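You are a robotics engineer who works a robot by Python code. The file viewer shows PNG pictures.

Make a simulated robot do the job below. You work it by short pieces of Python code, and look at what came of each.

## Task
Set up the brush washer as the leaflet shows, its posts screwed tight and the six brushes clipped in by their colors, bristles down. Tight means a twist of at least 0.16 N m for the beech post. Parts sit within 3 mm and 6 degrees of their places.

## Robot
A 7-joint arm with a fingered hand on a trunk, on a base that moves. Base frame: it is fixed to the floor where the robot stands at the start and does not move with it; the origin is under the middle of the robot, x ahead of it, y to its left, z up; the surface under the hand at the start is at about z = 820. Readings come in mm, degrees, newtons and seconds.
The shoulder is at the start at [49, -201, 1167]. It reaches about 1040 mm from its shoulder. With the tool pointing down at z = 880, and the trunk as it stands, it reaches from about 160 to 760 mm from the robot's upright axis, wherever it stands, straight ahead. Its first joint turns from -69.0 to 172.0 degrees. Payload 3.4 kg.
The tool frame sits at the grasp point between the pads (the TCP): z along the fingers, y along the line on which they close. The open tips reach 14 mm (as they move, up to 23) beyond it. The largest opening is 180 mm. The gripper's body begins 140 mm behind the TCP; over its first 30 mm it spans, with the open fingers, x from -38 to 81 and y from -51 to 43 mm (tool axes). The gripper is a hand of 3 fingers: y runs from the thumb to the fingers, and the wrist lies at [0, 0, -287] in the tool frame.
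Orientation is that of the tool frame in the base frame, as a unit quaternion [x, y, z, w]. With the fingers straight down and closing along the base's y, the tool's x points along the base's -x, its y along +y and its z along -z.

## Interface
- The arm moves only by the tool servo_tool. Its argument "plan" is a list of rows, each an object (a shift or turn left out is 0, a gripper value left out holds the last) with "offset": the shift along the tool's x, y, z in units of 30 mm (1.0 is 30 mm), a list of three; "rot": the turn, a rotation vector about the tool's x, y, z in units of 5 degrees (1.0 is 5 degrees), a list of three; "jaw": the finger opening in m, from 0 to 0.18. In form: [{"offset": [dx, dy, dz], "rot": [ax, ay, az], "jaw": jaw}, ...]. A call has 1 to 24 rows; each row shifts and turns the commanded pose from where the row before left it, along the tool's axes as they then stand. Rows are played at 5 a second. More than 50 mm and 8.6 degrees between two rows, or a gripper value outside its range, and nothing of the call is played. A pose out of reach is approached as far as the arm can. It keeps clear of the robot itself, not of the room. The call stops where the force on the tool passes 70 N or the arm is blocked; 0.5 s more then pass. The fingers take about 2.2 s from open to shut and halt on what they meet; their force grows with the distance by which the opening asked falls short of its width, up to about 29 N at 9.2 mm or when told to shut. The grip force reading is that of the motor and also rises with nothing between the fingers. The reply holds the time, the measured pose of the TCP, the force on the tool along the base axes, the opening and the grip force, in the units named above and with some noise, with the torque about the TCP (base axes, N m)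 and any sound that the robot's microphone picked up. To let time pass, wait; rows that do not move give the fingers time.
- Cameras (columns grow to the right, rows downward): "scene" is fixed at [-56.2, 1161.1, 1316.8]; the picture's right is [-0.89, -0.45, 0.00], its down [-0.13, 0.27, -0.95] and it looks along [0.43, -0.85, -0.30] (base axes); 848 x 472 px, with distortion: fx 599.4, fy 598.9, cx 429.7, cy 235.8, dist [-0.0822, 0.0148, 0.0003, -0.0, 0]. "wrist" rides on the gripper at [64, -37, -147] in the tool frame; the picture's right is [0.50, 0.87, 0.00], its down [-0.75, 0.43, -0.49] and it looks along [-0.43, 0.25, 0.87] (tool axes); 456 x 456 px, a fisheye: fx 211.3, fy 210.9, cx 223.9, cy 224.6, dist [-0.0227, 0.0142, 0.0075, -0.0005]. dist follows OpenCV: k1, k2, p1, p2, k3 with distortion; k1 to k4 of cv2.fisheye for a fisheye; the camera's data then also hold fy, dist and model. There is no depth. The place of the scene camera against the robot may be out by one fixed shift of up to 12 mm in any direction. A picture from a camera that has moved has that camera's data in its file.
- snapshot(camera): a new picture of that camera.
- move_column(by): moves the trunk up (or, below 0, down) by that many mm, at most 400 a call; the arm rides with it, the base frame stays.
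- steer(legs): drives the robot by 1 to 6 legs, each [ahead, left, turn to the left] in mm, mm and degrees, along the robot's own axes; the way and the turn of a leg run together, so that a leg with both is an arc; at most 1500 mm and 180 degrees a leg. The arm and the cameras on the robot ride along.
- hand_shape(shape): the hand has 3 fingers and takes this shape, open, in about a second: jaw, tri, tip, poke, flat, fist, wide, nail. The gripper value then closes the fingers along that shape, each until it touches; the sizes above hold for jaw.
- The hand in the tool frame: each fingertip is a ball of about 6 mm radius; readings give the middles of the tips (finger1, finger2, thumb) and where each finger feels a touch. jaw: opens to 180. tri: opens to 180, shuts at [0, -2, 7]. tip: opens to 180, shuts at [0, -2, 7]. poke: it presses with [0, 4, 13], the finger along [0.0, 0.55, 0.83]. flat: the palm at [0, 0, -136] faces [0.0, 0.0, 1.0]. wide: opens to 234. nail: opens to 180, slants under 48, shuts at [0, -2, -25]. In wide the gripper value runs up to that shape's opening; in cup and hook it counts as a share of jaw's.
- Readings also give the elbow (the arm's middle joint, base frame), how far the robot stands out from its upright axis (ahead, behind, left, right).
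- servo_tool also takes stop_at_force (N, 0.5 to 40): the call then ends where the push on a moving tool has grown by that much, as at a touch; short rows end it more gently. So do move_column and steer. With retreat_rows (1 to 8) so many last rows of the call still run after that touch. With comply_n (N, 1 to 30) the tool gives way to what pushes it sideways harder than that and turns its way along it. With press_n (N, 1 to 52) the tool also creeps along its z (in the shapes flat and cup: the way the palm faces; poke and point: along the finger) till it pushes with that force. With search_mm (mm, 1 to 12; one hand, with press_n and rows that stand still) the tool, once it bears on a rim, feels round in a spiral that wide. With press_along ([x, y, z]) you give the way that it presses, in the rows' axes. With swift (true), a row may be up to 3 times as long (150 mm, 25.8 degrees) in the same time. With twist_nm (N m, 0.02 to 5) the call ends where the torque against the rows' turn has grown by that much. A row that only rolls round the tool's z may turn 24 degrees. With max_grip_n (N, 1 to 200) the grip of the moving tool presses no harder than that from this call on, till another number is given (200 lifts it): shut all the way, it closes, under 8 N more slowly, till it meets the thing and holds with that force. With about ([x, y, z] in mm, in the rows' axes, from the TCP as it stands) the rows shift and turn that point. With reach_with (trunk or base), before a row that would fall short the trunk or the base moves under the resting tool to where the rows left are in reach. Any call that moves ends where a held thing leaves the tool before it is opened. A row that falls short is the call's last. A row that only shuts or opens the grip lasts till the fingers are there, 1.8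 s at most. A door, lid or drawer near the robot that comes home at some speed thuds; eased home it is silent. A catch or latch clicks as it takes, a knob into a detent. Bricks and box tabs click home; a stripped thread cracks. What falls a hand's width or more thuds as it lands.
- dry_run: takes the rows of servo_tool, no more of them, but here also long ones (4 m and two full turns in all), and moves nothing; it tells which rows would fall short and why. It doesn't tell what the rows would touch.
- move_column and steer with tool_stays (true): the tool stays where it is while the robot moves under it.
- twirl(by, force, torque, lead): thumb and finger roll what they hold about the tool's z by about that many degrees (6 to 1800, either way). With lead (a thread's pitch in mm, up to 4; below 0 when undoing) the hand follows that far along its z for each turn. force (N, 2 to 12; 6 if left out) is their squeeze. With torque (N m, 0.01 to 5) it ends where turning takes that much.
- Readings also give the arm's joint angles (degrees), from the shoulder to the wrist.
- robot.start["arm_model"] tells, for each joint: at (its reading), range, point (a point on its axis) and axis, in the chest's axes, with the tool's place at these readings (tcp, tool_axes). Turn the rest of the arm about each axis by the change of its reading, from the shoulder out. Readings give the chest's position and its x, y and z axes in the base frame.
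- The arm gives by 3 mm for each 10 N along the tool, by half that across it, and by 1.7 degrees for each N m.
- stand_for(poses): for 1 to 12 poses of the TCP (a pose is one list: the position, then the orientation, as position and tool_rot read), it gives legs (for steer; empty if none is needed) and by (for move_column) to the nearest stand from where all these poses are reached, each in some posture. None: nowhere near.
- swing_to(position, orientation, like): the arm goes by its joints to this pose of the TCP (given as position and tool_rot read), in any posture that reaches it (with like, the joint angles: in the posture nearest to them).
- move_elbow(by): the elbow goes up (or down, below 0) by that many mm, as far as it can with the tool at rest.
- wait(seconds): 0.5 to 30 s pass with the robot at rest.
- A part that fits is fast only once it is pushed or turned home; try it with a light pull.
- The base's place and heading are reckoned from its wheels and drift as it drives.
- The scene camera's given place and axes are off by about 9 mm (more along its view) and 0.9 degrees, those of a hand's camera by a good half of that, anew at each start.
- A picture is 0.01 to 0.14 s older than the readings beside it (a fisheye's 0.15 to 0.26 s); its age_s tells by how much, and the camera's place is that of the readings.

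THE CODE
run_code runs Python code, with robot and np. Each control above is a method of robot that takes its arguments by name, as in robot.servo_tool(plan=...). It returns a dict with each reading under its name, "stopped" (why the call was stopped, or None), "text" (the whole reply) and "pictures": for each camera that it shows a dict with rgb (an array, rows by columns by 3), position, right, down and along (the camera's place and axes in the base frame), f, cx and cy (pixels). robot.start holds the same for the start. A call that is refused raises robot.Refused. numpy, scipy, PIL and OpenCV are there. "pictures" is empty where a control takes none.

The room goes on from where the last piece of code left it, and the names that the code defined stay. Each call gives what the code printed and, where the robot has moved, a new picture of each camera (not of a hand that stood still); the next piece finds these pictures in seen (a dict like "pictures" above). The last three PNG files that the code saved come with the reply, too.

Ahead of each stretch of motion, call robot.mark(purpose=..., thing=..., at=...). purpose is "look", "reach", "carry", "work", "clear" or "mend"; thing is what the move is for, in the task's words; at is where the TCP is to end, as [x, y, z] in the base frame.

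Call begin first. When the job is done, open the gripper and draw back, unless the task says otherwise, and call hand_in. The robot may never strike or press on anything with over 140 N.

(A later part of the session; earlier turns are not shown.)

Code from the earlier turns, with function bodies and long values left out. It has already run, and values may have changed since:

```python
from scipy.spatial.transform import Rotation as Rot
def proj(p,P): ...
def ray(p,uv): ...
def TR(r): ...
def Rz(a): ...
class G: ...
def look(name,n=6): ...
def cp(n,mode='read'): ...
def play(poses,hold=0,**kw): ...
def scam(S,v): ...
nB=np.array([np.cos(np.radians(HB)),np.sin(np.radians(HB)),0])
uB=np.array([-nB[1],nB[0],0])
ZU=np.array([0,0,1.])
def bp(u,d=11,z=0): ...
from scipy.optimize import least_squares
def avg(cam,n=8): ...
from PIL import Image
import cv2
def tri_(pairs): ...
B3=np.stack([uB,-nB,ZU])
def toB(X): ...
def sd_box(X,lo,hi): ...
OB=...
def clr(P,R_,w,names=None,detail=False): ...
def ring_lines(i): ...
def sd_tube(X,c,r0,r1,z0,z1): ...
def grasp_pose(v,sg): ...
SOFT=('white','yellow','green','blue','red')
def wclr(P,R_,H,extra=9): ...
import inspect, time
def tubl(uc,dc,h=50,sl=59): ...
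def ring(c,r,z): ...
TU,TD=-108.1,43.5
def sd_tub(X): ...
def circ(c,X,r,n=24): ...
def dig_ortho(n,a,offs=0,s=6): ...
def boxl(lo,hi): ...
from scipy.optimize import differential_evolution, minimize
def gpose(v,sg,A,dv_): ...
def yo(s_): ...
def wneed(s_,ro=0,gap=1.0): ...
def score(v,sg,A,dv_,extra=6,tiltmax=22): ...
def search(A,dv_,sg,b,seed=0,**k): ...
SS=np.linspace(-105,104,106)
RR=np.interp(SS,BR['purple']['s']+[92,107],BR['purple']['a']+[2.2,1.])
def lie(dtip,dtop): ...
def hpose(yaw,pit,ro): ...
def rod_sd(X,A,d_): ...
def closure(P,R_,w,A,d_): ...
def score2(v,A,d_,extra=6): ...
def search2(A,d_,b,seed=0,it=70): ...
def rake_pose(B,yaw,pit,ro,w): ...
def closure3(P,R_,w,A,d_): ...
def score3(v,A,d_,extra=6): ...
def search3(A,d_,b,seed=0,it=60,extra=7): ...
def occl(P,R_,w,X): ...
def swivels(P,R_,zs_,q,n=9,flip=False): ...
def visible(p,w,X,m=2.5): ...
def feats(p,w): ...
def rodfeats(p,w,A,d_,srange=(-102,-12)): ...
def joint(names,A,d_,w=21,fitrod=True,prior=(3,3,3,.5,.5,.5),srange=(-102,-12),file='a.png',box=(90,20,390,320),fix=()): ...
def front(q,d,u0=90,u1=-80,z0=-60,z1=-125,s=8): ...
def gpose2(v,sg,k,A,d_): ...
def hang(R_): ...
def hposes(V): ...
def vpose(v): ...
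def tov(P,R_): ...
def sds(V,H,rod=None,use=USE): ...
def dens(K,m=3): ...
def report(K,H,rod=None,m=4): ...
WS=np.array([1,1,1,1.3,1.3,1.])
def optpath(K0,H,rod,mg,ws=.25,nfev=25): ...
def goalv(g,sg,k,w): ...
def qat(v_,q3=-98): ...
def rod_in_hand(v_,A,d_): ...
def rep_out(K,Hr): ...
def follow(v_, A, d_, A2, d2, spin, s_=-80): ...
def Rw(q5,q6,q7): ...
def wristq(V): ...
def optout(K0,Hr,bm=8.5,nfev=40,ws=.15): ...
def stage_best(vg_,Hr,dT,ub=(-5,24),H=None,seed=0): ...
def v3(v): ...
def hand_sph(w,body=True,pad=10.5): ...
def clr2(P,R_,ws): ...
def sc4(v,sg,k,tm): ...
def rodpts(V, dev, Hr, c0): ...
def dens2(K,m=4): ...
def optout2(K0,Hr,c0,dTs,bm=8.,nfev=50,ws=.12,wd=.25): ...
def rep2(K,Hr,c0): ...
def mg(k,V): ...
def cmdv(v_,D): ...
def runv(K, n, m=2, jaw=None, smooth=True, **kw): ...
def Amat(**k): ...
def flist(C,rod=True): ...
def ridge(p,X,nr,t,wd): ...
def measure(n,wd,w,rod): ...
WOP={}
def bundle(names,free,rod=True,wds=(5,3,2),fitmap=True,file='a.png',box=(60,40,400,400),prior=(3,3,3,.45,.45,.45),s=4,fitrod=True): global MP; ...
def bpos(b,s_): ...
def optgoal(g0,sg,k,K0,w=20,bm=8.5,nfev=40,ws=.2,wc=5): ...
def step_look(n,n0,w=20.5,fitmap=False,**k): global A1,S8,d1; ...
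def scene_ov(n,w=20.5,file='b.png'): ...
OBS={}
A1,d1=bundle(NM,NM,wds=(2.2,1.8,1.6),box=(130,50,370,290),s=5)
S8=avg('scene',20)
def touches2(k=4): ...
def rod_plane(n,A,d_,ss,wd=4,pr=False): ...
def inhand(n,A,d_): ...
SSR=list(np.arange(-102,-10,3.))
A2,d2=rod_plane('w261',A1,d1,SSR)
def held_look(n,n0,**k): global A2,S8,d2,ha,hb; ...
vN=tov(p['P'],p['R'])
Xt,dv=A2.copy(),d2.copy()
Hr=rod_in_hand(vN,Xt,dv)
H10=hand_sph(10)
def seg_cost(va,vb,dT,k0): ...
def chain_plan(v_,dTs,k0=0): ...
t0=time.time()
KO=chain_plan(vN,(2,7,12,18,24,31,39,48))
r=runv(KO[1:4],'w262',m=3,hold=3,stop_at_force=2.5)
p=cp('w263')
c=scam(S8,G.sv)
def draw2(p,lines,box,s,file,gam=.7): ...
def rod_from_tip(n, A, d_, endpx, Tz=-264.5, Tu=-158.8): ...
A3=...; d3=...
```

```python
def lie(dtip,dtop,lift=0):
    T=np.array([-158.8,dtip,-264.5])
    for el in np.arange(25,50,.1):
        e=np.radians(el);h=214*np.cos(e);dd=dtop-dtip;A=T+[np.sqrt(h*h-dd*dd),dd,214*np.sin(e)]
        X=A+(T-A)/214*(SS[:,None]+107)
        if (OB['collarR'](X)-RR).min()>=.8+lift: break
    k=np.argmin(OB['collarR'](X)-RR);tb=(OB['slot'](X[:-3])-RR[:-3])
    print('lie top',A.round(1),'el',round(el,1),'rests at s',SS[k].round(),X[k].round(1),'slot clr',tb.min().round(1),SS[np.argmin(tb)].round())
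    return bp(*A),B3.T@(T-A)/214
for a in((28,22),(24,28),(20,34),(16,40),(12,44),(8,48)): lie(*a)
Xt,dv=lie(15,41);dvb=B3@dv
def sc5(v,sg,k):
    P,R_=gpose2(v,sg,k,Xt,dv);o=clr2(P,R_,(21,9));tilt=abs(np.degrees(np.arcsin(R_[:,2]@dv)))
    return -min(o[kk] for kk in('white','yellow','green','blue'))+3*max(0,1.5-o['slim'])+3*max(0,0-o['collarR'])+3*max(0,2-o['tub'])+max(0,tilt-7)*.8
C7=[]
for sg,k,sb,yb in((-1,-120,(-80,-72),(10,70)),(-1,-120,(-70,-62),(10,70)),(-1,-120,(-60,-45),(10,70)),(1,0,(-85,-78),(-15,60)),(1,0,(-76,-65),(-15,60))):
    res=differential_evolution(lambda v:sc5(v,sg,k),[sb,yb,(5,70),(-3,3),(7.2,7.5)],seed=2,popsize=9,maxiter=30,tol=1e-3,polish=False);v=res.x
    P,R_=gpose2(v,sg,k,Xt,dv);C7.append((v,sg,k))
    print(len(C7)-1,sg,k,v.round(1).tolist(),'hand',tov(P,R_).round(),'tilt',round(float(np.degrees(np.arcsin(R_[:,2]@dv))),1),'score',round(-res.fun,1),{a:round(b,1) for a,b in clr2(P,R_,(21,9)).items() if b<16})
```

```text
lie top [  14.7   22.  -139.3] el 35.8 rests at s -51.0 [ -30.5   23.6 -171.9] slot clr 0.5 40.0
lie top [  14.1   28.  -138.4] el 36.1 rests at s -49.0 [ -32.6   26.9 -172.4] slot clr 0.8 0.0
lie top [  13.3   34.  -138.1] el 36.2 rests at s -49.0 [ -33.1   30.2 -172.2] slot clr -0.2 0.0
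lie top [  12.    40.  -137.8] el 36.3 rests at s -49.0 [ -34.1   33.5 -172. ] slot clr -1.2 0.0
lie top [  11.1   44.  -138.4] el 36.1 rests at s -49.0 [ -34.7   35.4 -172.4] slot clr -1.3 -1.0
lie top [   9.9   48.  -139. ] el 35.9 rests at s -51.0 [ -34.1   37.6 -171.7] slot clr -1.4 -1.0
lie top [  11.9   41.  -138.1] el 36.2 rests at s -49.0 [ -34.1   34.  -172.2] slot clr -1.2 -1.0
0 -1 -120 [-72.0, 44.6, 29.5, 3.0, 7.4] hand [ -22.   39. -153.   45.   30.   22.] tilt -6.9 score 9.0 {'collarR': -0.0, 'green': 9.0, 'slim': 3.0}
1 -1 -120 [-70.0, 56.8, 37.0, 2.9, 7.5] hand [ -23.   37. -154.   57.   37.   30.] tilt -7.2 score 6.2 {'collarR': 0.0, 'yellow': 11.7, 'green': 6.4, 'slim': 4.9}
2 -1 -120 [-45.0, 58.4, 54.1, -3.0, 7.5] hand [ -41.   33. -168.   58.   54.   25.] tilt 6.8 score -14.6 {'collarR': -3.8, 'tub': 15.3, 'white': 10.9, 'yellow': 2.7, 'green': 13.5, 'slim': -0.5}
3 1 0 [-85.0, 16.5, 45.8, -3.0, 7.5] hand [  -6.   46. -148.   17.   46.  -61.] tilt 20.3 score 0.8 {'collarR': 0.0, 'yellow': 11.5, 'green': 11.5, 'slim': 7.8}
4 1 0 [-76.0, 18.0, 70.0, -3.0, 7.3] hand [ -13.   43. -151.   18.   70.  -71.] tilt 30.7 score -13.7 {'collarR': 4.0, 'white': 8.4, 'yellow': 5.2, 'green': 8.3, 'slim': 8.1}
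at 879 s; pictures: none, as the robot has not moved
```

```python
H1=hand_sph(1.5);NH=np.array([2.3,1.1,-.5])
def caged(v_):
    X=v_[:3]+hposes(v_[None])[0]@NH;T=np.array([-158.8,np.clip(28-(X[1]-23)*1.0,10,28),-264.5])
    if X[1]<23: X=X+[-.3*(23-X[1]),23-X[1],.1*(23-X[1])]
    d_=(T-X)/np.linalg.norm(T-X);return T-d_*214,d_
def rk_cost(va,vb,dN,vt):
    V=va+(vb-va)*np.array([.33,.66,1.])[:,None];o=sds(V,H1,None,['collarR','yellow','green','blue','white']);b=np.min([o[k].min(1) for k in('yellow','green','blue','white')],0)
    A,d_=caged(vb);X=A+d_*(SS[:60,None]+107);N=vb[:3]+hposes(vb[None])[0]@NH;rc=(OB['collarR'](X)-RR[:60]).min()
    return -(np.minimum(b,12)@[.15,.25,.6])+3*max(0,min(2.5,1+(dN-8)/4)-o['collarR'].min())+2*max(0,2.5-rc)+.1*max(0,rc-4)+max(0,10-(OB['green'](X)-RR[:60]).min())+abs(N[1]-dN)*.8+.05*np.linalg.norm((vb-va)*WS)+.02*np.linalg.norm(vb[3:]-vt[3:])*(dN/30)**3*4
p=cp('w263');vN=tov(p['P'],p['R']);K=[vN];vt=tov(*gpose2(*C7[0],Xt,dv))
for i,dN in enumerate((13,18,23,27,31)):
    va=K[-1];res=differential_evolution(lambda x:rk_cost(va,va+x,dN,vt),[(-5,4),(0,9),(-5,7),(-6,7),(-7,4),(-5,5)],seed=i,popsize=9,maxiter=35,tol=1e-3,polish=False);K.append(va+res.x)
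KR=np.array(K);report(KR,H1)
for v_ in KR: A,d_=caged(v_);X=A+d_*(SS[:,None]+107);print(A.round(1),{k:round(float((OB[k](X)-RR).min()),1) for k in('collarR','slot','green')},qat(v_,-75)[4:])
```

```text
[-17.5, 8.6, -156.4, 27.1, 39.5, 26.2] {'collarR': 0.1, 'green': 7.6, 'yellow': 7.7, 'white': 22.9}
[-15.9, 11.0, -150.9, 21.2, 39.0, 30.7] {'collarR': 1.8, 'yellow': 7.8, 'green': 7.8, 'white': 25.1}
[-14.4, 16.1, -152.4, 18.8, 42.6, 34.6] {'collarR': 4.9, 'yellow': 8.4, 'green': 8.4, 'white': 33.4}
[-15.1, 21.1, -152.4, 19.3, 46.4, 35.8] {'collarR': 4.4, 'yellow': 8.2, 'green': 8.2, 'tub': 37.3}
[-16.4, 25.1, -152.3, 18.7, 50.0, 35.5] {'collarR': 4.4, 'yellow': 8.0, 'green': 8.0, 'tub': 36.9}
[-17.2, 29.1, -152.0, 19.6, 52.5, 36.3] {'collarR': 4.8, 'yellow': 7.6, 'green': 7.6, 'tub': 36.6}
[   9.7   21.9 -132.8] {'collarR': 6.9, 'slot': 0.5, 'green': 20.7} [-100.   53.  131.]
[   7.8   22.1 -130.4] {'collarR': 9.0, 'slot': 0.4, 'green': 18.4} [-108.   57.  148.]
[  10.3   22.2 -133.5] {'collarR': 6.2, 'slot': 0.4, 'green': 21.4} [-108.   62.  155.]
[  10.9   22.2 -134.3] {'collarR': 5.5, 'slot': 0.4, 'green': 22.2} [-105.   66.  153.]
[  10.2   27.5 -133.3] {'collarR': 5.6, 'slot': 1.0, 'green': 21.3} [-103.   70.  153.]
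[   9.4   32.9 -132.9] {'collarR': 5.6, 'slot': 0.5, 'green': 20.9} [-100.   72.  151.]
at 879 s; pictures: none, as the robot has not moved
```

```python
def optrake(K0,nfev=40):
    def res(x):
        K=np.r_[K0[:1],x.reshape(-1,6)];V=dens2(K,3);o=sds(V,H1,None,['collarR','yellow','green']);r=[];dist=np.linalg.norm(V[:,:3]-K[0,:3],axis=1)
        for kk,v in o.items():
            m=np.full(len(V),9.5) if kk in SOFT else (.4*dist).clip(0,3);e=np.maximum(0,m[:,None]-v).max(1);r.append(e*(1+e*.7) if kk in SOFT else e*3)
        oo=sds(K[-1:],hand_sph(20),None,['collarR','yellow','green'])
        r+=[np.maximum(0,8.5-oo['yellow']).max(1)*4,np.maximum(0,8.5-oo['green']).max(1)*4,np.maximum(0,1-oo['collarR']).max(1)*4]
        for v_ in K[1:]:
            A,d_=caged(v_);X=A+d_*(SS[10:50,None]+107);rc=(OB['collarR'](X)-RR[10:50]).min();r.append([2*max(0,2.5-rc),.5*max(0,rc-5)])
        N=K[-1,:3]+hposes(K[-1:])[0]@NH;r.append([(N[1]-32)*2]);r.append((K[-1,3:]-K0[-1,3:])*.3)
        return np.concatenate(r+[(np.diff(K,2,0)*WS).ravel()*.35,(np.diff(K,1,0)*WS).ravel()*.1])
    s=least_squares(res,K0[1:].ravel(),max_nfev=nfev,x_scale=1.);return np.r_[K0[:1],s.x.reshape(-1,6)]
K0=np.array([vN,[-17,11,-153,23,37,28],[-17,16,-152,21,33,29],[-18,21,-152,21,29,28],[-19,26,-153,24,26,26],[-20,31,-153,30,25,23]])
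KR=optrake(K0);report(KR,H1);print('opened',{a:round(b,1) for a,b in clr2(*vpose(KR[-1]),(20,)).items()})
for v_ in KR: A,d_=caged(v_);X=A+d_*(SS[:,None]+107);print(A.round(1),{k:round(float((OB[k](X)-RR).min()),1) for k in('collarR','slot','green')},qat(v_,-75)[4:])
```

```text
[-17.5, 8.6, -156.4, 27.1, 39.5, 26.2] {'collarR': 0.1, 'green': 7.6, 'yellow': 7.7, 'white': 22.9}
[-18.7, 8.6, -153.2, 17.3, 43.2, 27.5] {'collarR': 0.7, 'green': 7.9, 'yellow': 8.1, 'white': 24.1}
[-20.2, 13.8, -152.8, 12.6, 42.7, 26.5] {'collarR': 3.1, 'yellow': 8.3, 'green': 8.4, 'white': 29.3}
[-23.6, 28.1, -157.5, 12.1, 34.4, 22.6] {'collarR': 3.4, 'yellow': 7.1, 'green': 7.2, 'tub': 30.6}
[-24.8, 31.0, -158.3, 15.3, 30.6, 21.4] {'collarR': 3.0, 'green': 9.2, 'yellow': 9.3, 'tub': 29.6}
[-24.7, 30.3, -156.0, 21.2, 28.5, 22.3] {'collarR': 3.1, 'yellow': 10.3, 'green': 11.4, 'tub': 30.2}
opened {'collarR': 1.0, 'tub': 28.0, 'white': 46.7, 'yellow': 9.9, 'green': 9.0, 'blue': 56.0, 'slim': 1.0}
[   9.7   21.9 -132.8] {'collarR': 6.9, 'slot': 0.5, 'green': 20.7} [-100.   53.  131.]
[   7.4   22.  -129.8] {'collarR': 9.5, 'slot': 0.5, 'green': 17.8} [-108.   63.  148.]
[   7.6   22.  -130. ] {'collarR': 9.3, 'slot': 0.5, 'green': 18.0} [-113.   67.  155.]
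[  10.2   31.9 -133.7] {'collarR': 4.9, 'slot': 0.4, 'green': 21.7} [-123.   60.  160.]
[   9.8   36.2 -133.9] {'collarR': 4.6, 'slot': -0.2, 'green': 22.4} [-125.   54.  157.]
[   8.5   35.2 -132. ] {'collarR': 6.3, 'slot': 0.0, 'green': 20.4} [-119.   45.  148.]
at 879 s; pictures: none, as the robot has not moved
```

```python
base_=np.array([[-18.5,10.5,-153.8,22,39,27],[-20,16,-153.5,18,36,26],[-22,22,-155,17,32,24],[-23.5,27,-156,19,29,22.5],[-24,29.5,-156,24,27.5,22]])
def f(x):
    K=np.r_[vN[None],base_+np.c_[x,np.zeros((5,5))]];o=sds(dens2(K,4),H1,None,['yellow','green']);b=np.minimum(o['yellow'].min(1),o['green'].min(1));return np.exp(-(b-7)).sum()
x=minimize(f,np.zeros(5),method='Nelder-Mead').x;KR=np.r_[vN[None],base_+np.c_[x,np.zeros((5,5))]];report(KR,H1)
o=sds(dens2(KR,4),H1);print([round(float((OB['collarR'](caged(v_)[0]+caged(v_)[1]*(SS[:,None]+107))-RR).min()),1) for v_ in KR])
if min(o['yellow'].min(),o['green'].min())>6.7 and o['collarR'][2:].min()>.5:
    robot.mark(purpose='mend',thing='purple brush',at=[float(x) for x in cmdv(KR[-1],G.D['w263'])[0]])
    G.cmd=(G.cmd[0],TR(G.last)[1])
    r=runv(KR[1:],'w263',m=3,hold=3,stop_at_force=2.2);print(r.get('heard'))
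    n='w264';WOP[n]=4;look(n,24);S8=avg('scene',20);G.D[n]=G.D['w263'].copy()
    bundle([n],[n],rod=False,wds=(3,2),fitmap=False,fitrod=False,file=None);p=cp(n);A,d_=caged(tov(p['P'],p['R']));A3,d3=bp(*A),B3.T@d_
    draw2(p,[np.linspace(A3,A3+d3*214,20)],(110,90,330,330),5,'a.png',.65);draw2(scam(S8,G.sv),[np.linspace(A3,A3+d3*60,5)],(372,172,422,212),22,'b.png')
```

```text
[-17.5, 8.6, -156.4, 27.1, 39.5, 26.2] {'collarR': 0.1, 'green': 7.6, 'yellow': 7.7, 'white': 22.9}
[-18.6, 10.5, -153.8, 22.0, 39.0, 27.0] {'collarR': 0.8, 'green': 7.7, 'yellow': 8.0, 'white': 24.4}
[-19.7, 16.0, -153.5, 18.0, 36.0, 26.0] {'collarR': 3.1, 'green': 7.1, 'yellow': 7.3, 'white': 30.6}
[-22.0, 22.0, -155.0, 17.0, 32.0, 24.0] {'collarR': 4.5, 'yellow': 6.9, 'green': 7.0, 'tub': 33.4}
[-23.1, 27.0, -156.0, 19.0, 29.0, 22.5] {'collarR': 4.7, 'yellow': 7.6, 'green': 8.0, 'tub': 32.2}
[-24.1, 29.5, -156.0, 24.0, 27.5, 22.0] {'collarR': 2.7, 'yellow': 9.7, 'green': 9.8, 'tub': 32.0}
[6.9, 8.7, 8.1, 6.9, 5.9, 6.1]
t 882.5 p [ 734.2 -250.1  943.1] z [ 0.779  0.416 -0.47 ] y [-0.279  0.9    0.334] F [1.0, 0.2, 0.7] T [0.0, 0.01, 0.0] open 0.0 gf 3.3 stop None
   q [97.6, 66.9, -74.8, 114.6, -114.1, 42.1, 141.1] tips [[6.9, 3.9, 6.9], [-3.7, 4.4, 7.4], [-0.4, -5.2, 7.5]] {'mean force': [-0.07, 0.17, 0.04]}
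   err [-0.1  1.8  0.7] [-0.12 -0.11  0.06]
None
w264 [ 733.4 -250.4  942. ]
w264 [ 7.35  6.52  0.38 -0.25 -0.22  0.47] mad 0.19 cRbore:13/-0.1 cRout:10/-0.5 cRflt:10/0.4 cRflb:11/0.2 cRside:2/3.7 cLbore:10/0.1 cLout:5/-0.8 cLflt:9/0.1 cLflb:6/0.1 cLside:4/-0.3 slat:21/-0.0 post:20/-0.1 beam:10/-0.4 yellow:14/-0.0 green:4/-0.1 mop:1/0.2 yellowfer:3/-0.1 greenfer:1/0.3
rod [  17.4   -2.2 -151.7] [-0.824  0.209 -0.527] tip [-158.8   42.6 -264.5]
hand [ -23.2   29.3 -156.    24.3   28.    21.9]
at 883 s; pictures: scene, wrist, a.png, b.png
```

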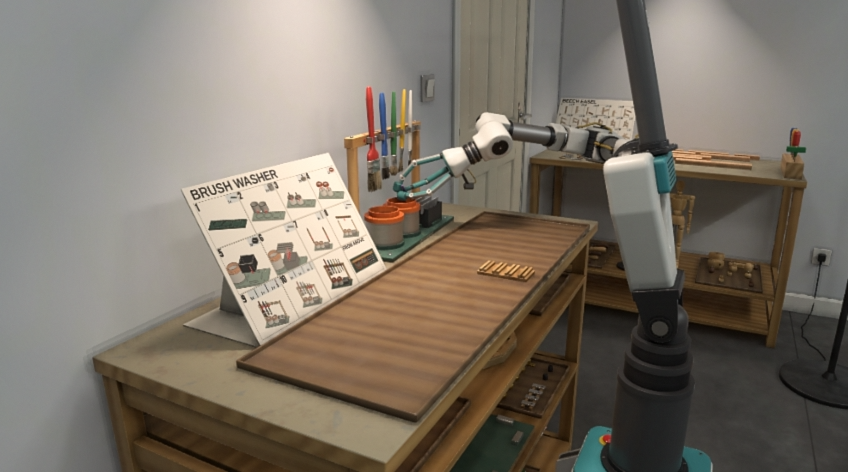

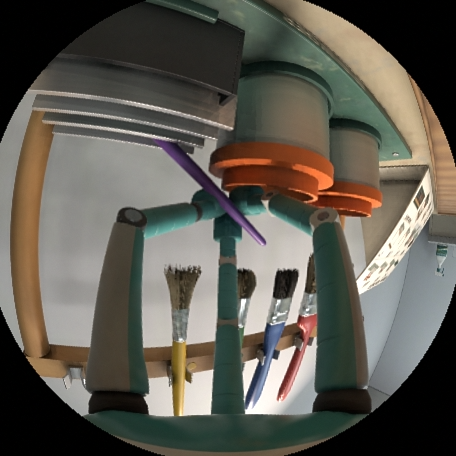

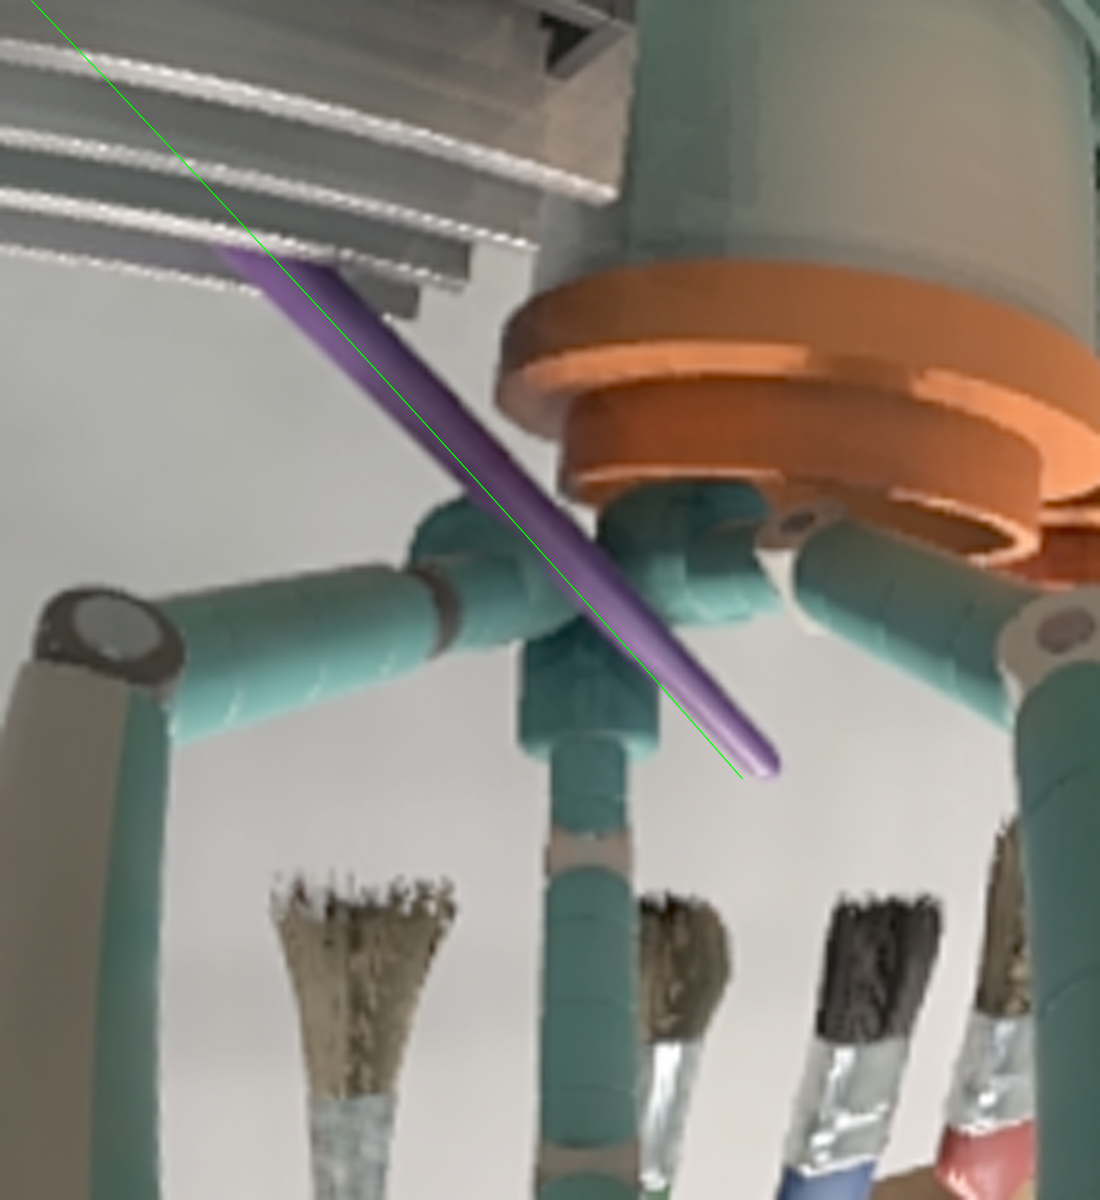

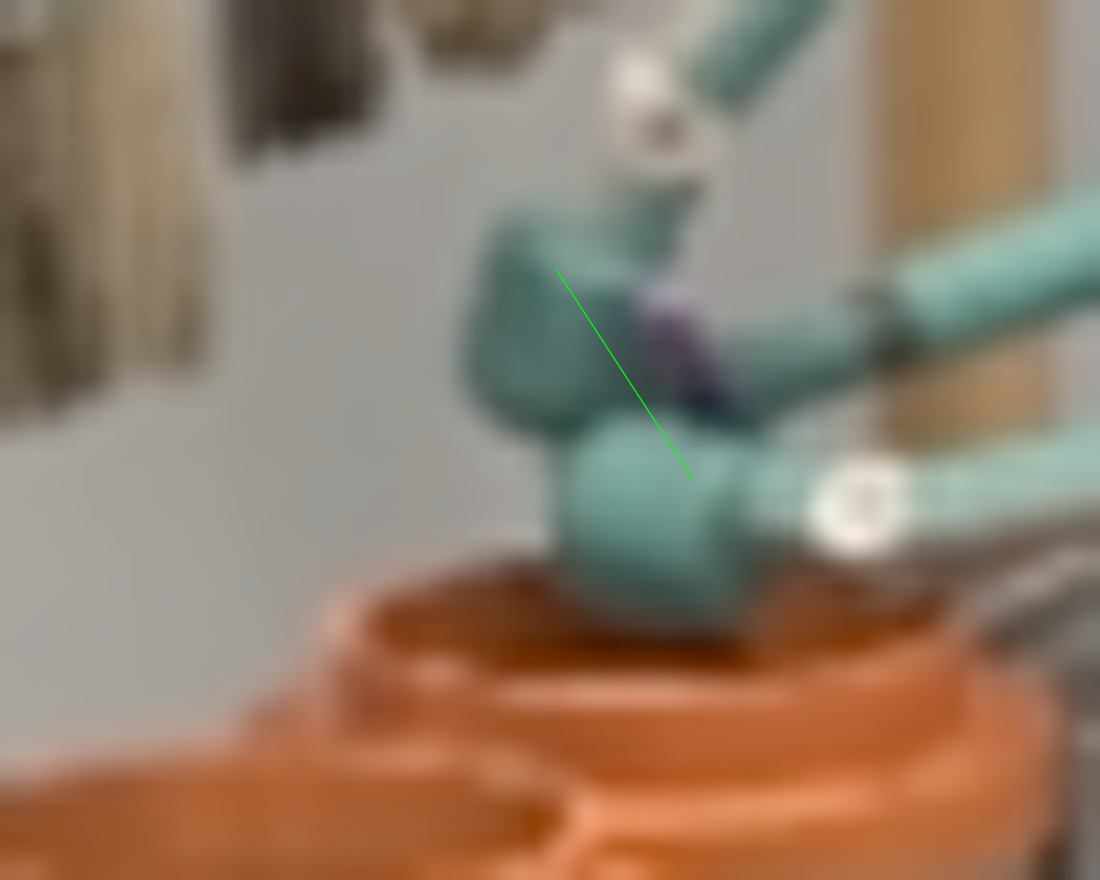

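```python
p=cp('w264');c=scam(S8,G.sv)
Xe,err=tri_([(p,(110+770/5-.5,90+768/5-.5)),(c,(372+668/22-.5,172+295/22-.5-.8))]);print(toB(Xe).round(1),err)
T=bp(-158.8,10,-264.5);d_=(T-Xe)/np.linalg.norm(T-Xe)
A3,d3=rod_plane('w264',Xe,d_,SSR);print(toB(A3).round(1),(B3@d3).round(3),toB(A3+d3*214).round(1));inhand('w264',A3,d3)
X=toB(A3+d3*(SS[:,None]+107));print({k:round(float((OB[k](X)-RR).min()),1) for k in('collarR','slot','green')})
Xt,dv=lie(10,44.5);dvb=B3@dv;C7=[]
for sg,k,sb,yb in((-1,-120,(-78,-74),(10,70)),(-1,-120,(-72,-69),(10,70)),(-1,-120,(-67,-62),(10,70))):
    res=differential_evolution(lambda v:sc5(v,sg,k),[sb,yb,(5,70),(-3,3),(7.2,7.5)],seed=2,popsize=9,maxiter=30,tol=1e-3,polish=False);v=res.x
    P,R_=gpose2(v,sg,k,Xt,dv);C7.append((v,sg,k))
    print(len(C7)-1,sg,k,v.round(1).tolist(),'hand',tov(P,R_).round(),'tilt',round(float(np.degrees(np.arcsin(R_[:,2]@dv))),1),'score',round(-res.fun,1),{a:round(b,1) for a,b in clr2(P,R_,(21,9)).items() if b<16},qat(tov(P,R_),-75)[4:])
```

```text
[   4.2   46.4 -135.1] [array([-0.6,  1.7]), array([-0. ,  0.5])]
n 28 res px 0.2 end True width [(-102, 1.22), (-90, 1.09), (-78, 1.02), (-66, 1.09), (-54, 0.72), (-42, 0.99), (-30, 0.98), (-18, 1.0)]
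[   5.4   46.9 -135. ] [-0.773 -0.173 -0.61 ] [-160.     9.8 -265.7]
pinch [ 7.4  2.2 -8.3] dir [ 0.281 -0.949  0.146] s -70.3 tip distances [15.3 19.1 17.7] along [ 0.4 -2.9  7.1]
{'collarR': 5.3, 'slot': -1.3, 'green': 27.4}
lie top [  10.9   44.5 -138.7] el 36.0 rests at s -51.0 [ -33.3   35.5 -171.5] slot clr -0.6 -1.0
0 -1 -120 [-74.8, 41.9, 30.2, 3.0, 7.3] hand [ -20.   42. -152.   42.   30.   19.] tilt -3.3 score 8.2 {'collarR': 0.0, 'green': 8.2, 'slim': 3.2} [-77.  37.  90.]
1 -1 -120 [-72.0, 59.2, 36.9, 2.9, 7.5] hand [ -23.   39. -154.   59.   37.   30.] tilt -7.2 score 6.4 {'collarR': 0.0, 'yellow': 13.9, 'green': 6.6, 'slim': 5.3} [-59.  56.  74.]
2 -1 -120 [-67.0, 64.0, 40.5, 3.0, 7.5] hand [ -26.   38. -156.   64.   40.   33.] tilt -6.1 score 1.5 {'collarR': -1.8, 'white': 14.4, 'yellow': 6.8, 'green': 6.9, 'slim': 3.0} [-59.  63.  73.]
at 883 s; pictures: none, as the robot has not moved
```

```python
p=cp('w264');vN=tov(p['P'],p['R']);vo=vN+[0,1.5,.8,1.5,1,0]
print({a:round(b,1) for a,b in clr2(*vpose(vo),(18,)).items()},'rod',sds(vo[None],hand_sph(18,False,6.5),(Xt,dv),[])['rod'].min().round(1))
r=play([(G.cmd[0]-nB*.5+ZU*.3,G.cmd[1],.006)]+[(G.cmd[0]-nB*1.5+ZU*.8,Rz(1.5)@Rot.from_rotvec(uB*np.radians(1)).as_matrix()@G.cmd[1],j) for j in(.012,.018)],hold=3);print(r.get('heard'))
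def rod_look(n,n0,A,d_,w=18):
    global S8
    WOP[n]=w;look(n,24);S8=avg('scene',24);G.D[n]=G.D[n0].copy();OBS.pop(n,None)
    bundle([n],[n],rod=False,wds=(3,2),fitmap=False,fitrod=False,file=None);p=cp(n)
    A,d_=rod_plane(n,A,d_,SSR);X=toB(A+d_*(SS[:,None]+107))
    print('rod',toB(A).round(1),(B3@d_).round(3),toB(A+d_*214).round(1),{k:round(float((OB[k](X)-RR).min()),1) for k in('collarR','slot','green')});inhand(n,A,d_);print({a:round(b,1) for a,b in clr2(p['P'],p['R'],(w,)).items()})
    draw2(p,[np.linspace(A,A+d_*214,20)],(110,90,330,330),5,'a.png',.65);draw2(scam(S8,G.sv),[np.linspace(A,A+d_*60,5)],(380,172,430,212),22,'b.png');return A,d_
A3,d3=rod_look('w265','w264',Xt,dv)
```

```text
{'collarR': 0.8, 'tub': 29.7, 'white': 42.9, 'yellow': 11.9, 'green': 7.6, 'blue': 53.8, 'slim': 0.8} rod -0.2
t 884.5 p [ 735.5 -249.8  942.8] z [ 0.759  0.433 -0.487] y [-0.29   0.894  0.342] F [0.6, 1.2, -0.2] T [0.01, -0.03, -0.02] open 17.8 gf 0.1 stop None
   q [97.8, 67.0, -75.1, 113.0, -109.5, 41.6, 136.6] tips [[13.4, 6.9, 6.5], [-12.9, 8.2, 7.1], [-0.1, -15.2, 7.8]] {'mean force': [-0.13, 0.08, 0.01]}
   err [ 2.7  2.2 -0.4] [ 0.04  0.21 -0.25]
None
w265 [ 732.1 -249.2  944.1]
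w265 [ 7.22  6.02  0.41 -0.21 -0.38  0.67] mad 0.22 cRbore:13/0.1 cRout:10/-0.5 cRflt:10/0.4 cRflb:11/-0.0 cRside:1/3.1 cLbore:9/-0.1 cLout:5/-1.0 cLflt:10/0.2 cLflb:7/-0.0 cLside:4/-0.2 slat:21/-0.0 post:20/-0.1 beam:10/-0.2 yellow:14/-0.1 green:4/-0.1 mop:1/0.3 yellowfer:3/-0.1 greenfer:1/-0.4
rod [  17.4   -2.2 -151.7] [-0.824  0.209 -0.527] tip [-158.8   42.6 -264.5]
hand [ -22.9   29.4 -155.1   26.1   28.9   22.6]
n 27 res px 0.14 end True width [(-102, 1.17), (-90, 1.09), (-78, 1.03), (-66, 1.0), (-54, 1.05), (-42, 1.0), (-30, 0.94), (-18, 1.01)]
rod [   9.4   44.2 -139.7] [-0.793 -0.161 -0.588] [-160.2    9.7 -265.5] {'collarR': 1.0, 'slot': -0.6, 'green': 30.2}
pinch [10.5  2.9 -2.7] dir [ 0.266 -0.958  0.106] s -70.2 tip distances [10.2 23.8 17.5] along [ -2.1 -10.3  15.6]
{'collarR': 1.7, 'tub': 29.9, 'white': 42.6, 'yellow': 11.1, 'green': 7.3, 'blue': 53.8, 'slim': 1.7}
at 885 s; pictures: scene, wrist, a.png, b.png
```

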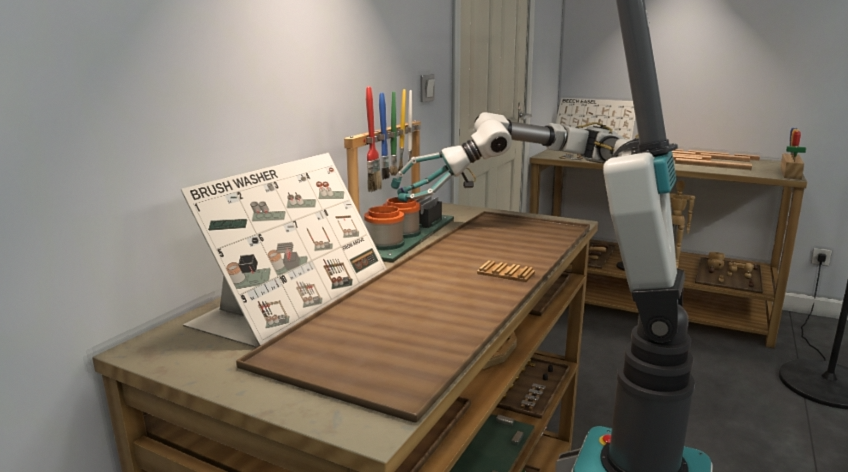

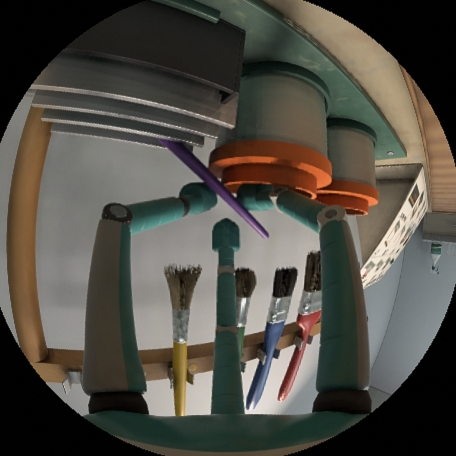

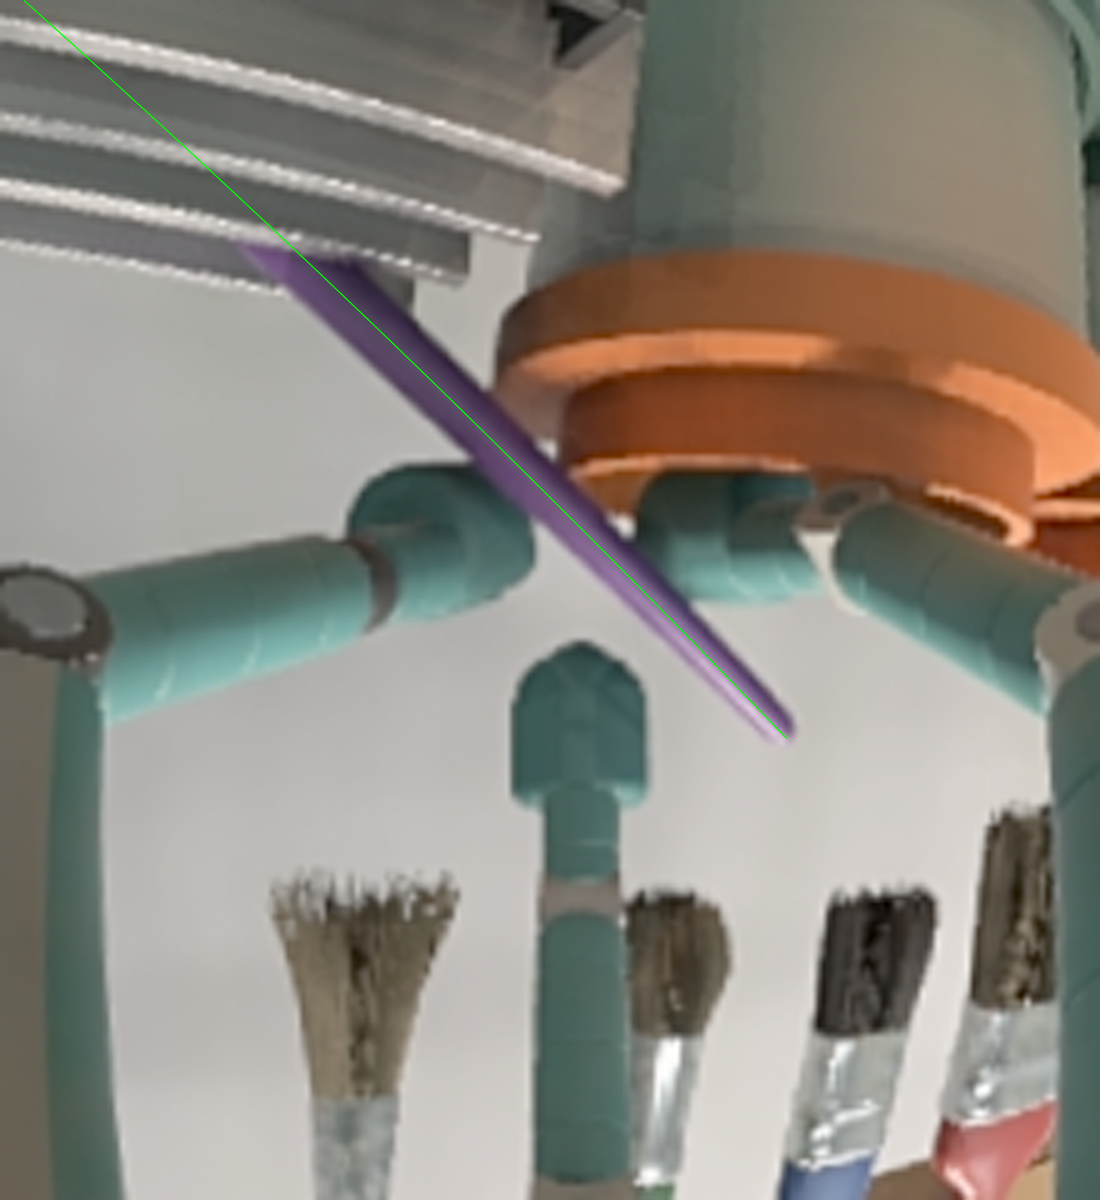

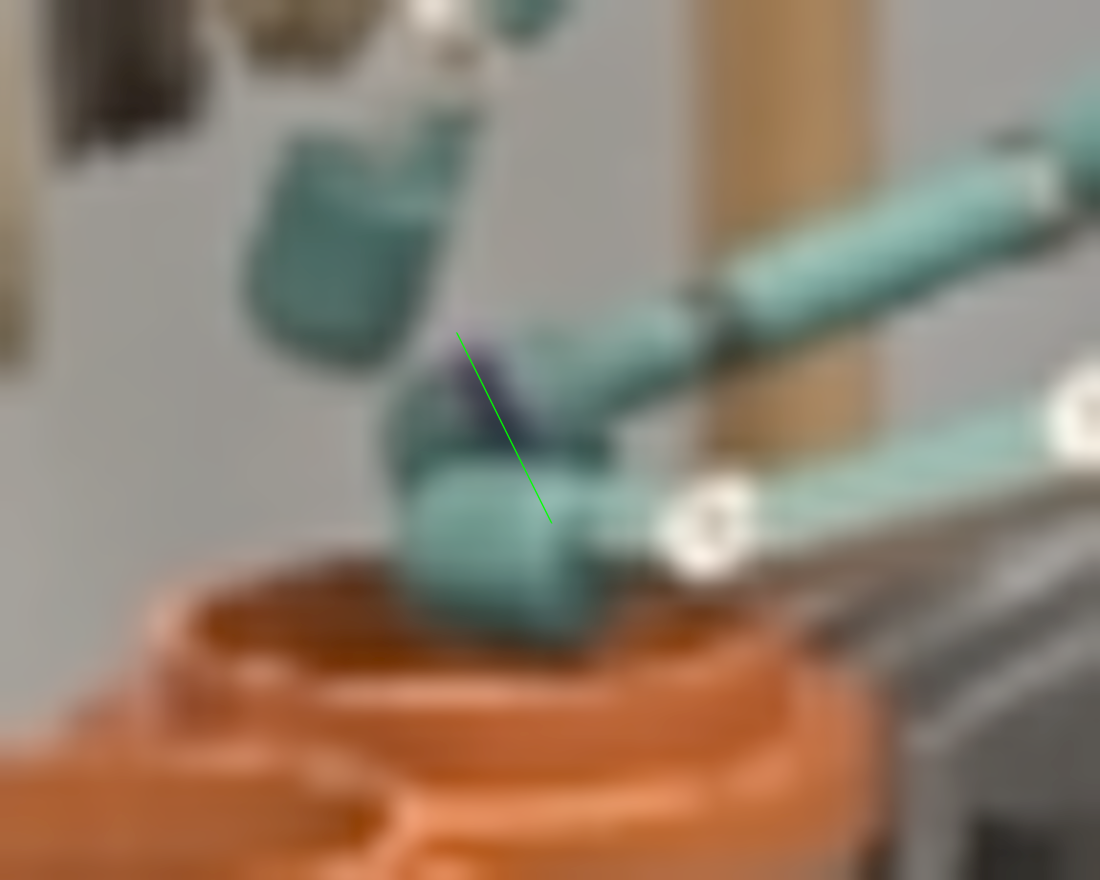

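```python
p=cp('w265');vl=A3-p['position'];vl/=np.linalg.norm(vl);T=A3+d3*214
Xt=A3-vl*1.4;dv=(T-Xt)/np.linalg.norm(T-Xt);dvb=B3@dv;print(toB(Xt).round(1))
vN=tov(p['P'],p['R'])
def goalv(g,sg,k,w,yo_=3.0,zo=7.3):
    s_,yaw,pit,ro=g;X=Xt+dv*(s_+107)
    z=Rz(yaw)@nB*np.cos(np.radians(pit))-ZU*np.sin(np.radians(pit));y=sg*np.cross(z,dv);y/=np.linalg.norm(y)
    R_=np.stack([np.cross(y,z),y,z],1)@Rz(ro);P=X-R_@[0,-yo_,zo];return tov(P,R_@Rz(k)),np.degrees(np.arcsin(z@dv))
def optg2(g0,K0,w=18):
    H=hand_sph(w);Hs=hand_sph(w,False,6.5);Hc=hand_sph(6,False)
    def unp(x):
        vg_,tilt=goalv(x[:4],-1,-120,w);return np.r_[K0[:1],x[4:].reshape(-1,6),vg_[None]],tilt
    def res(x):
        K,tilt=unp(x);V=dens2(K,4)[1:];o=sds(V,H,None,['yellow','green']);o2=sds(V,Hs,(Xt,dv),['collarR']);oc=sds(K[-1:],Hc,None,['green','collarR']);of=sds(V,H,None,['collarR'])
        r=[np.maximum(0,9.5-o[k]).max(1)**1.5 for k in o]+[np.maximum(0,.6-o2['rod']).max(1)*5,np.maximum(0,2-o2['collarR']).max(1)*3,np.maximum(0,-.5-of['collarR']).max(1)*3,np.maximum(0,9-oc['green']).max(1)*3,np.maximum(0,-.5-oc['collarR']).max(1)*4]
        r+=[[max(0,abs(tilt)-4)*2,max(0,abs(x[3])-1.5)*3,max(0,-78-x[0])*2]]
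        return np.concatenate(r+[(np.diff(K,2,0)*WS).ravel()*.3,(np.diff(K,1,0)*WS).ravel()*.1])
    s=least_squares(res,np.r_[g0,K0[1:-1].ravel()],max_nfev=40,x_scale=1.);K,tilt=unp(s.x)
    print('goal',s.x[:4].round(1),'tilt',round(tilt,1));report(K,H);print('  rod',sds(dens2(K,4),Hs,(Xt,dv),[])['rod'].min(1).round(1),'closed',{a:round(b,1) for a,b in clr2(*vpose(K[-1]),(6,)).items()});return K
g0=np.array([-76,42,30,1.]);KF=optg2(g0,np.linspace(vN,goalv(g0,-1,-120,18)[0],4))
```

```text
[   8.5   45.2 -139.8]
goal [-78.  41.  28.   1.] tilt -4.0
[-22.9, 29.4, -155.1, 26.1, 28.9, 22.6] {'collarR': 1.7, 'green': 7.3, 'yellow': 11.1, 'tub': 29.9}
[-21.6, 34.0, -155.1, 30.4, 27.9, 26.8] {'collarR': 1.7, 'green': 8.1, 'yellow': 11.3, 'tub': 28.2}
[-20.1, 38.4, -154.2, 35.5, 27.7, 23.2] {'collarR': 2.1, 'green': 9.8, 'yellow': 13.9, 'tub': 28.7}
[-19.7, 43.1, -151.6, 41.0, 28.0, 15.9] {'collarR': -0.2, 'green': 9.6, 'yellow': 21.0, 'white': 31.2}
  rod [0.7 0.7 0.6 0.6 0.7 0.5 0.6 0.8 0.6 0.8 0.7 0.6 0.5] closed {'collarR': 3.4, 'tub': 38.3, 'white': 31.4, 'yellow': 26.9, 'green': 14.6, 'blue': 49.8, 'slim': 4.5}
at 885 s; pictures: none, as the robot has not moved
```

```python
robot.mark(purpose='mend',thing='purple brush',at=[float(x) for x in cmdv(KF[-1],G.D['w265'])[0]])
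r=runv(KF[1:],'w265',m=3,hold=3,stop_at_force=2.2);print(r.get('heard'),r.get('touch'))
A3,d3=rod_look('w266','w265',Xt,dv)
```

```text
t 887.1 p [ 721.4 -247.   946.9] z [ 0.629  0.621 -0.467] y [-0.583  0.775  0.246] F [0.5, -0.2, -0.5] T [0.0, -0.02, 0.0] open 17.6 gf 0.0 stop None
   q [93.4, 69.7, -75.6, 106.1, -78.0, 34.6, 89.7] tips [[13.4, 6.9, 6.5], [-12.9, 8.2, 7.1], [-0.1, -15.2, 7.8]] {'mean force': [-0.19, 0.37, -0.09]}
   err [2.5 2.8 0.2] [ 0.02 -0.18 -0.05]
None None
w266 [ 721.3 -247.6  946.6]
w266 [ 6.83  5.93  0.43 -0.23 -0.5   0.57] mad 0.24 cRflt:10/0.2 cRflb:10/0.1 cRbore:6/0.1 cRout:5/-0.6 cRrim:2/-0.0 cRside:2/2.2 cLflb:5/-0.3 cLside:2/-0.1 slat:21/-0.2 post:3/0.2 beam:6/-0.5 yellow:16/-0.1 green:13/-0.1 mop:1/-0.5 yellowfer:3/0.0 greenfer:3/0.0
rod [  17.4   -2.2 -151.7] [-0.824  0.209 -0.527] tip [-158.8   42.6 -264.5]
hand [ -19.8   42.  -151.7   40.9   27.7   15.6]
n 28 res px 0.21 end True width [(-102, 1.09), (-84, 1.02), (-72, 0.99), (-60, 1.0), (-48, 1.0), (-36, 0.98), (-24, 0.97), (-12, 0.98)]
rod [   8.5   45.6 -140.5] [-0.795 -0.173 -0.581] [-161.7    8.6 -264.9] {'collarR': 1.1, 'slot': -0.8, 'green': 31.5}
pinch [3.7 2.  6.6] dir [ 0.479 -0.875 -0.075] s -77.8 tip distances [10.8 11.6 11.8] along [  0.4 -13.4  13.2]
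{'collarR': -0.2, 'tub': 35.9, 'white': 30.6, 'yellow': 24.9, 'green': 9.4, 'blue': 45.9, 'slim': 2.2}
at 887 s; pictures: scene, wrist, a.png, b.png
```

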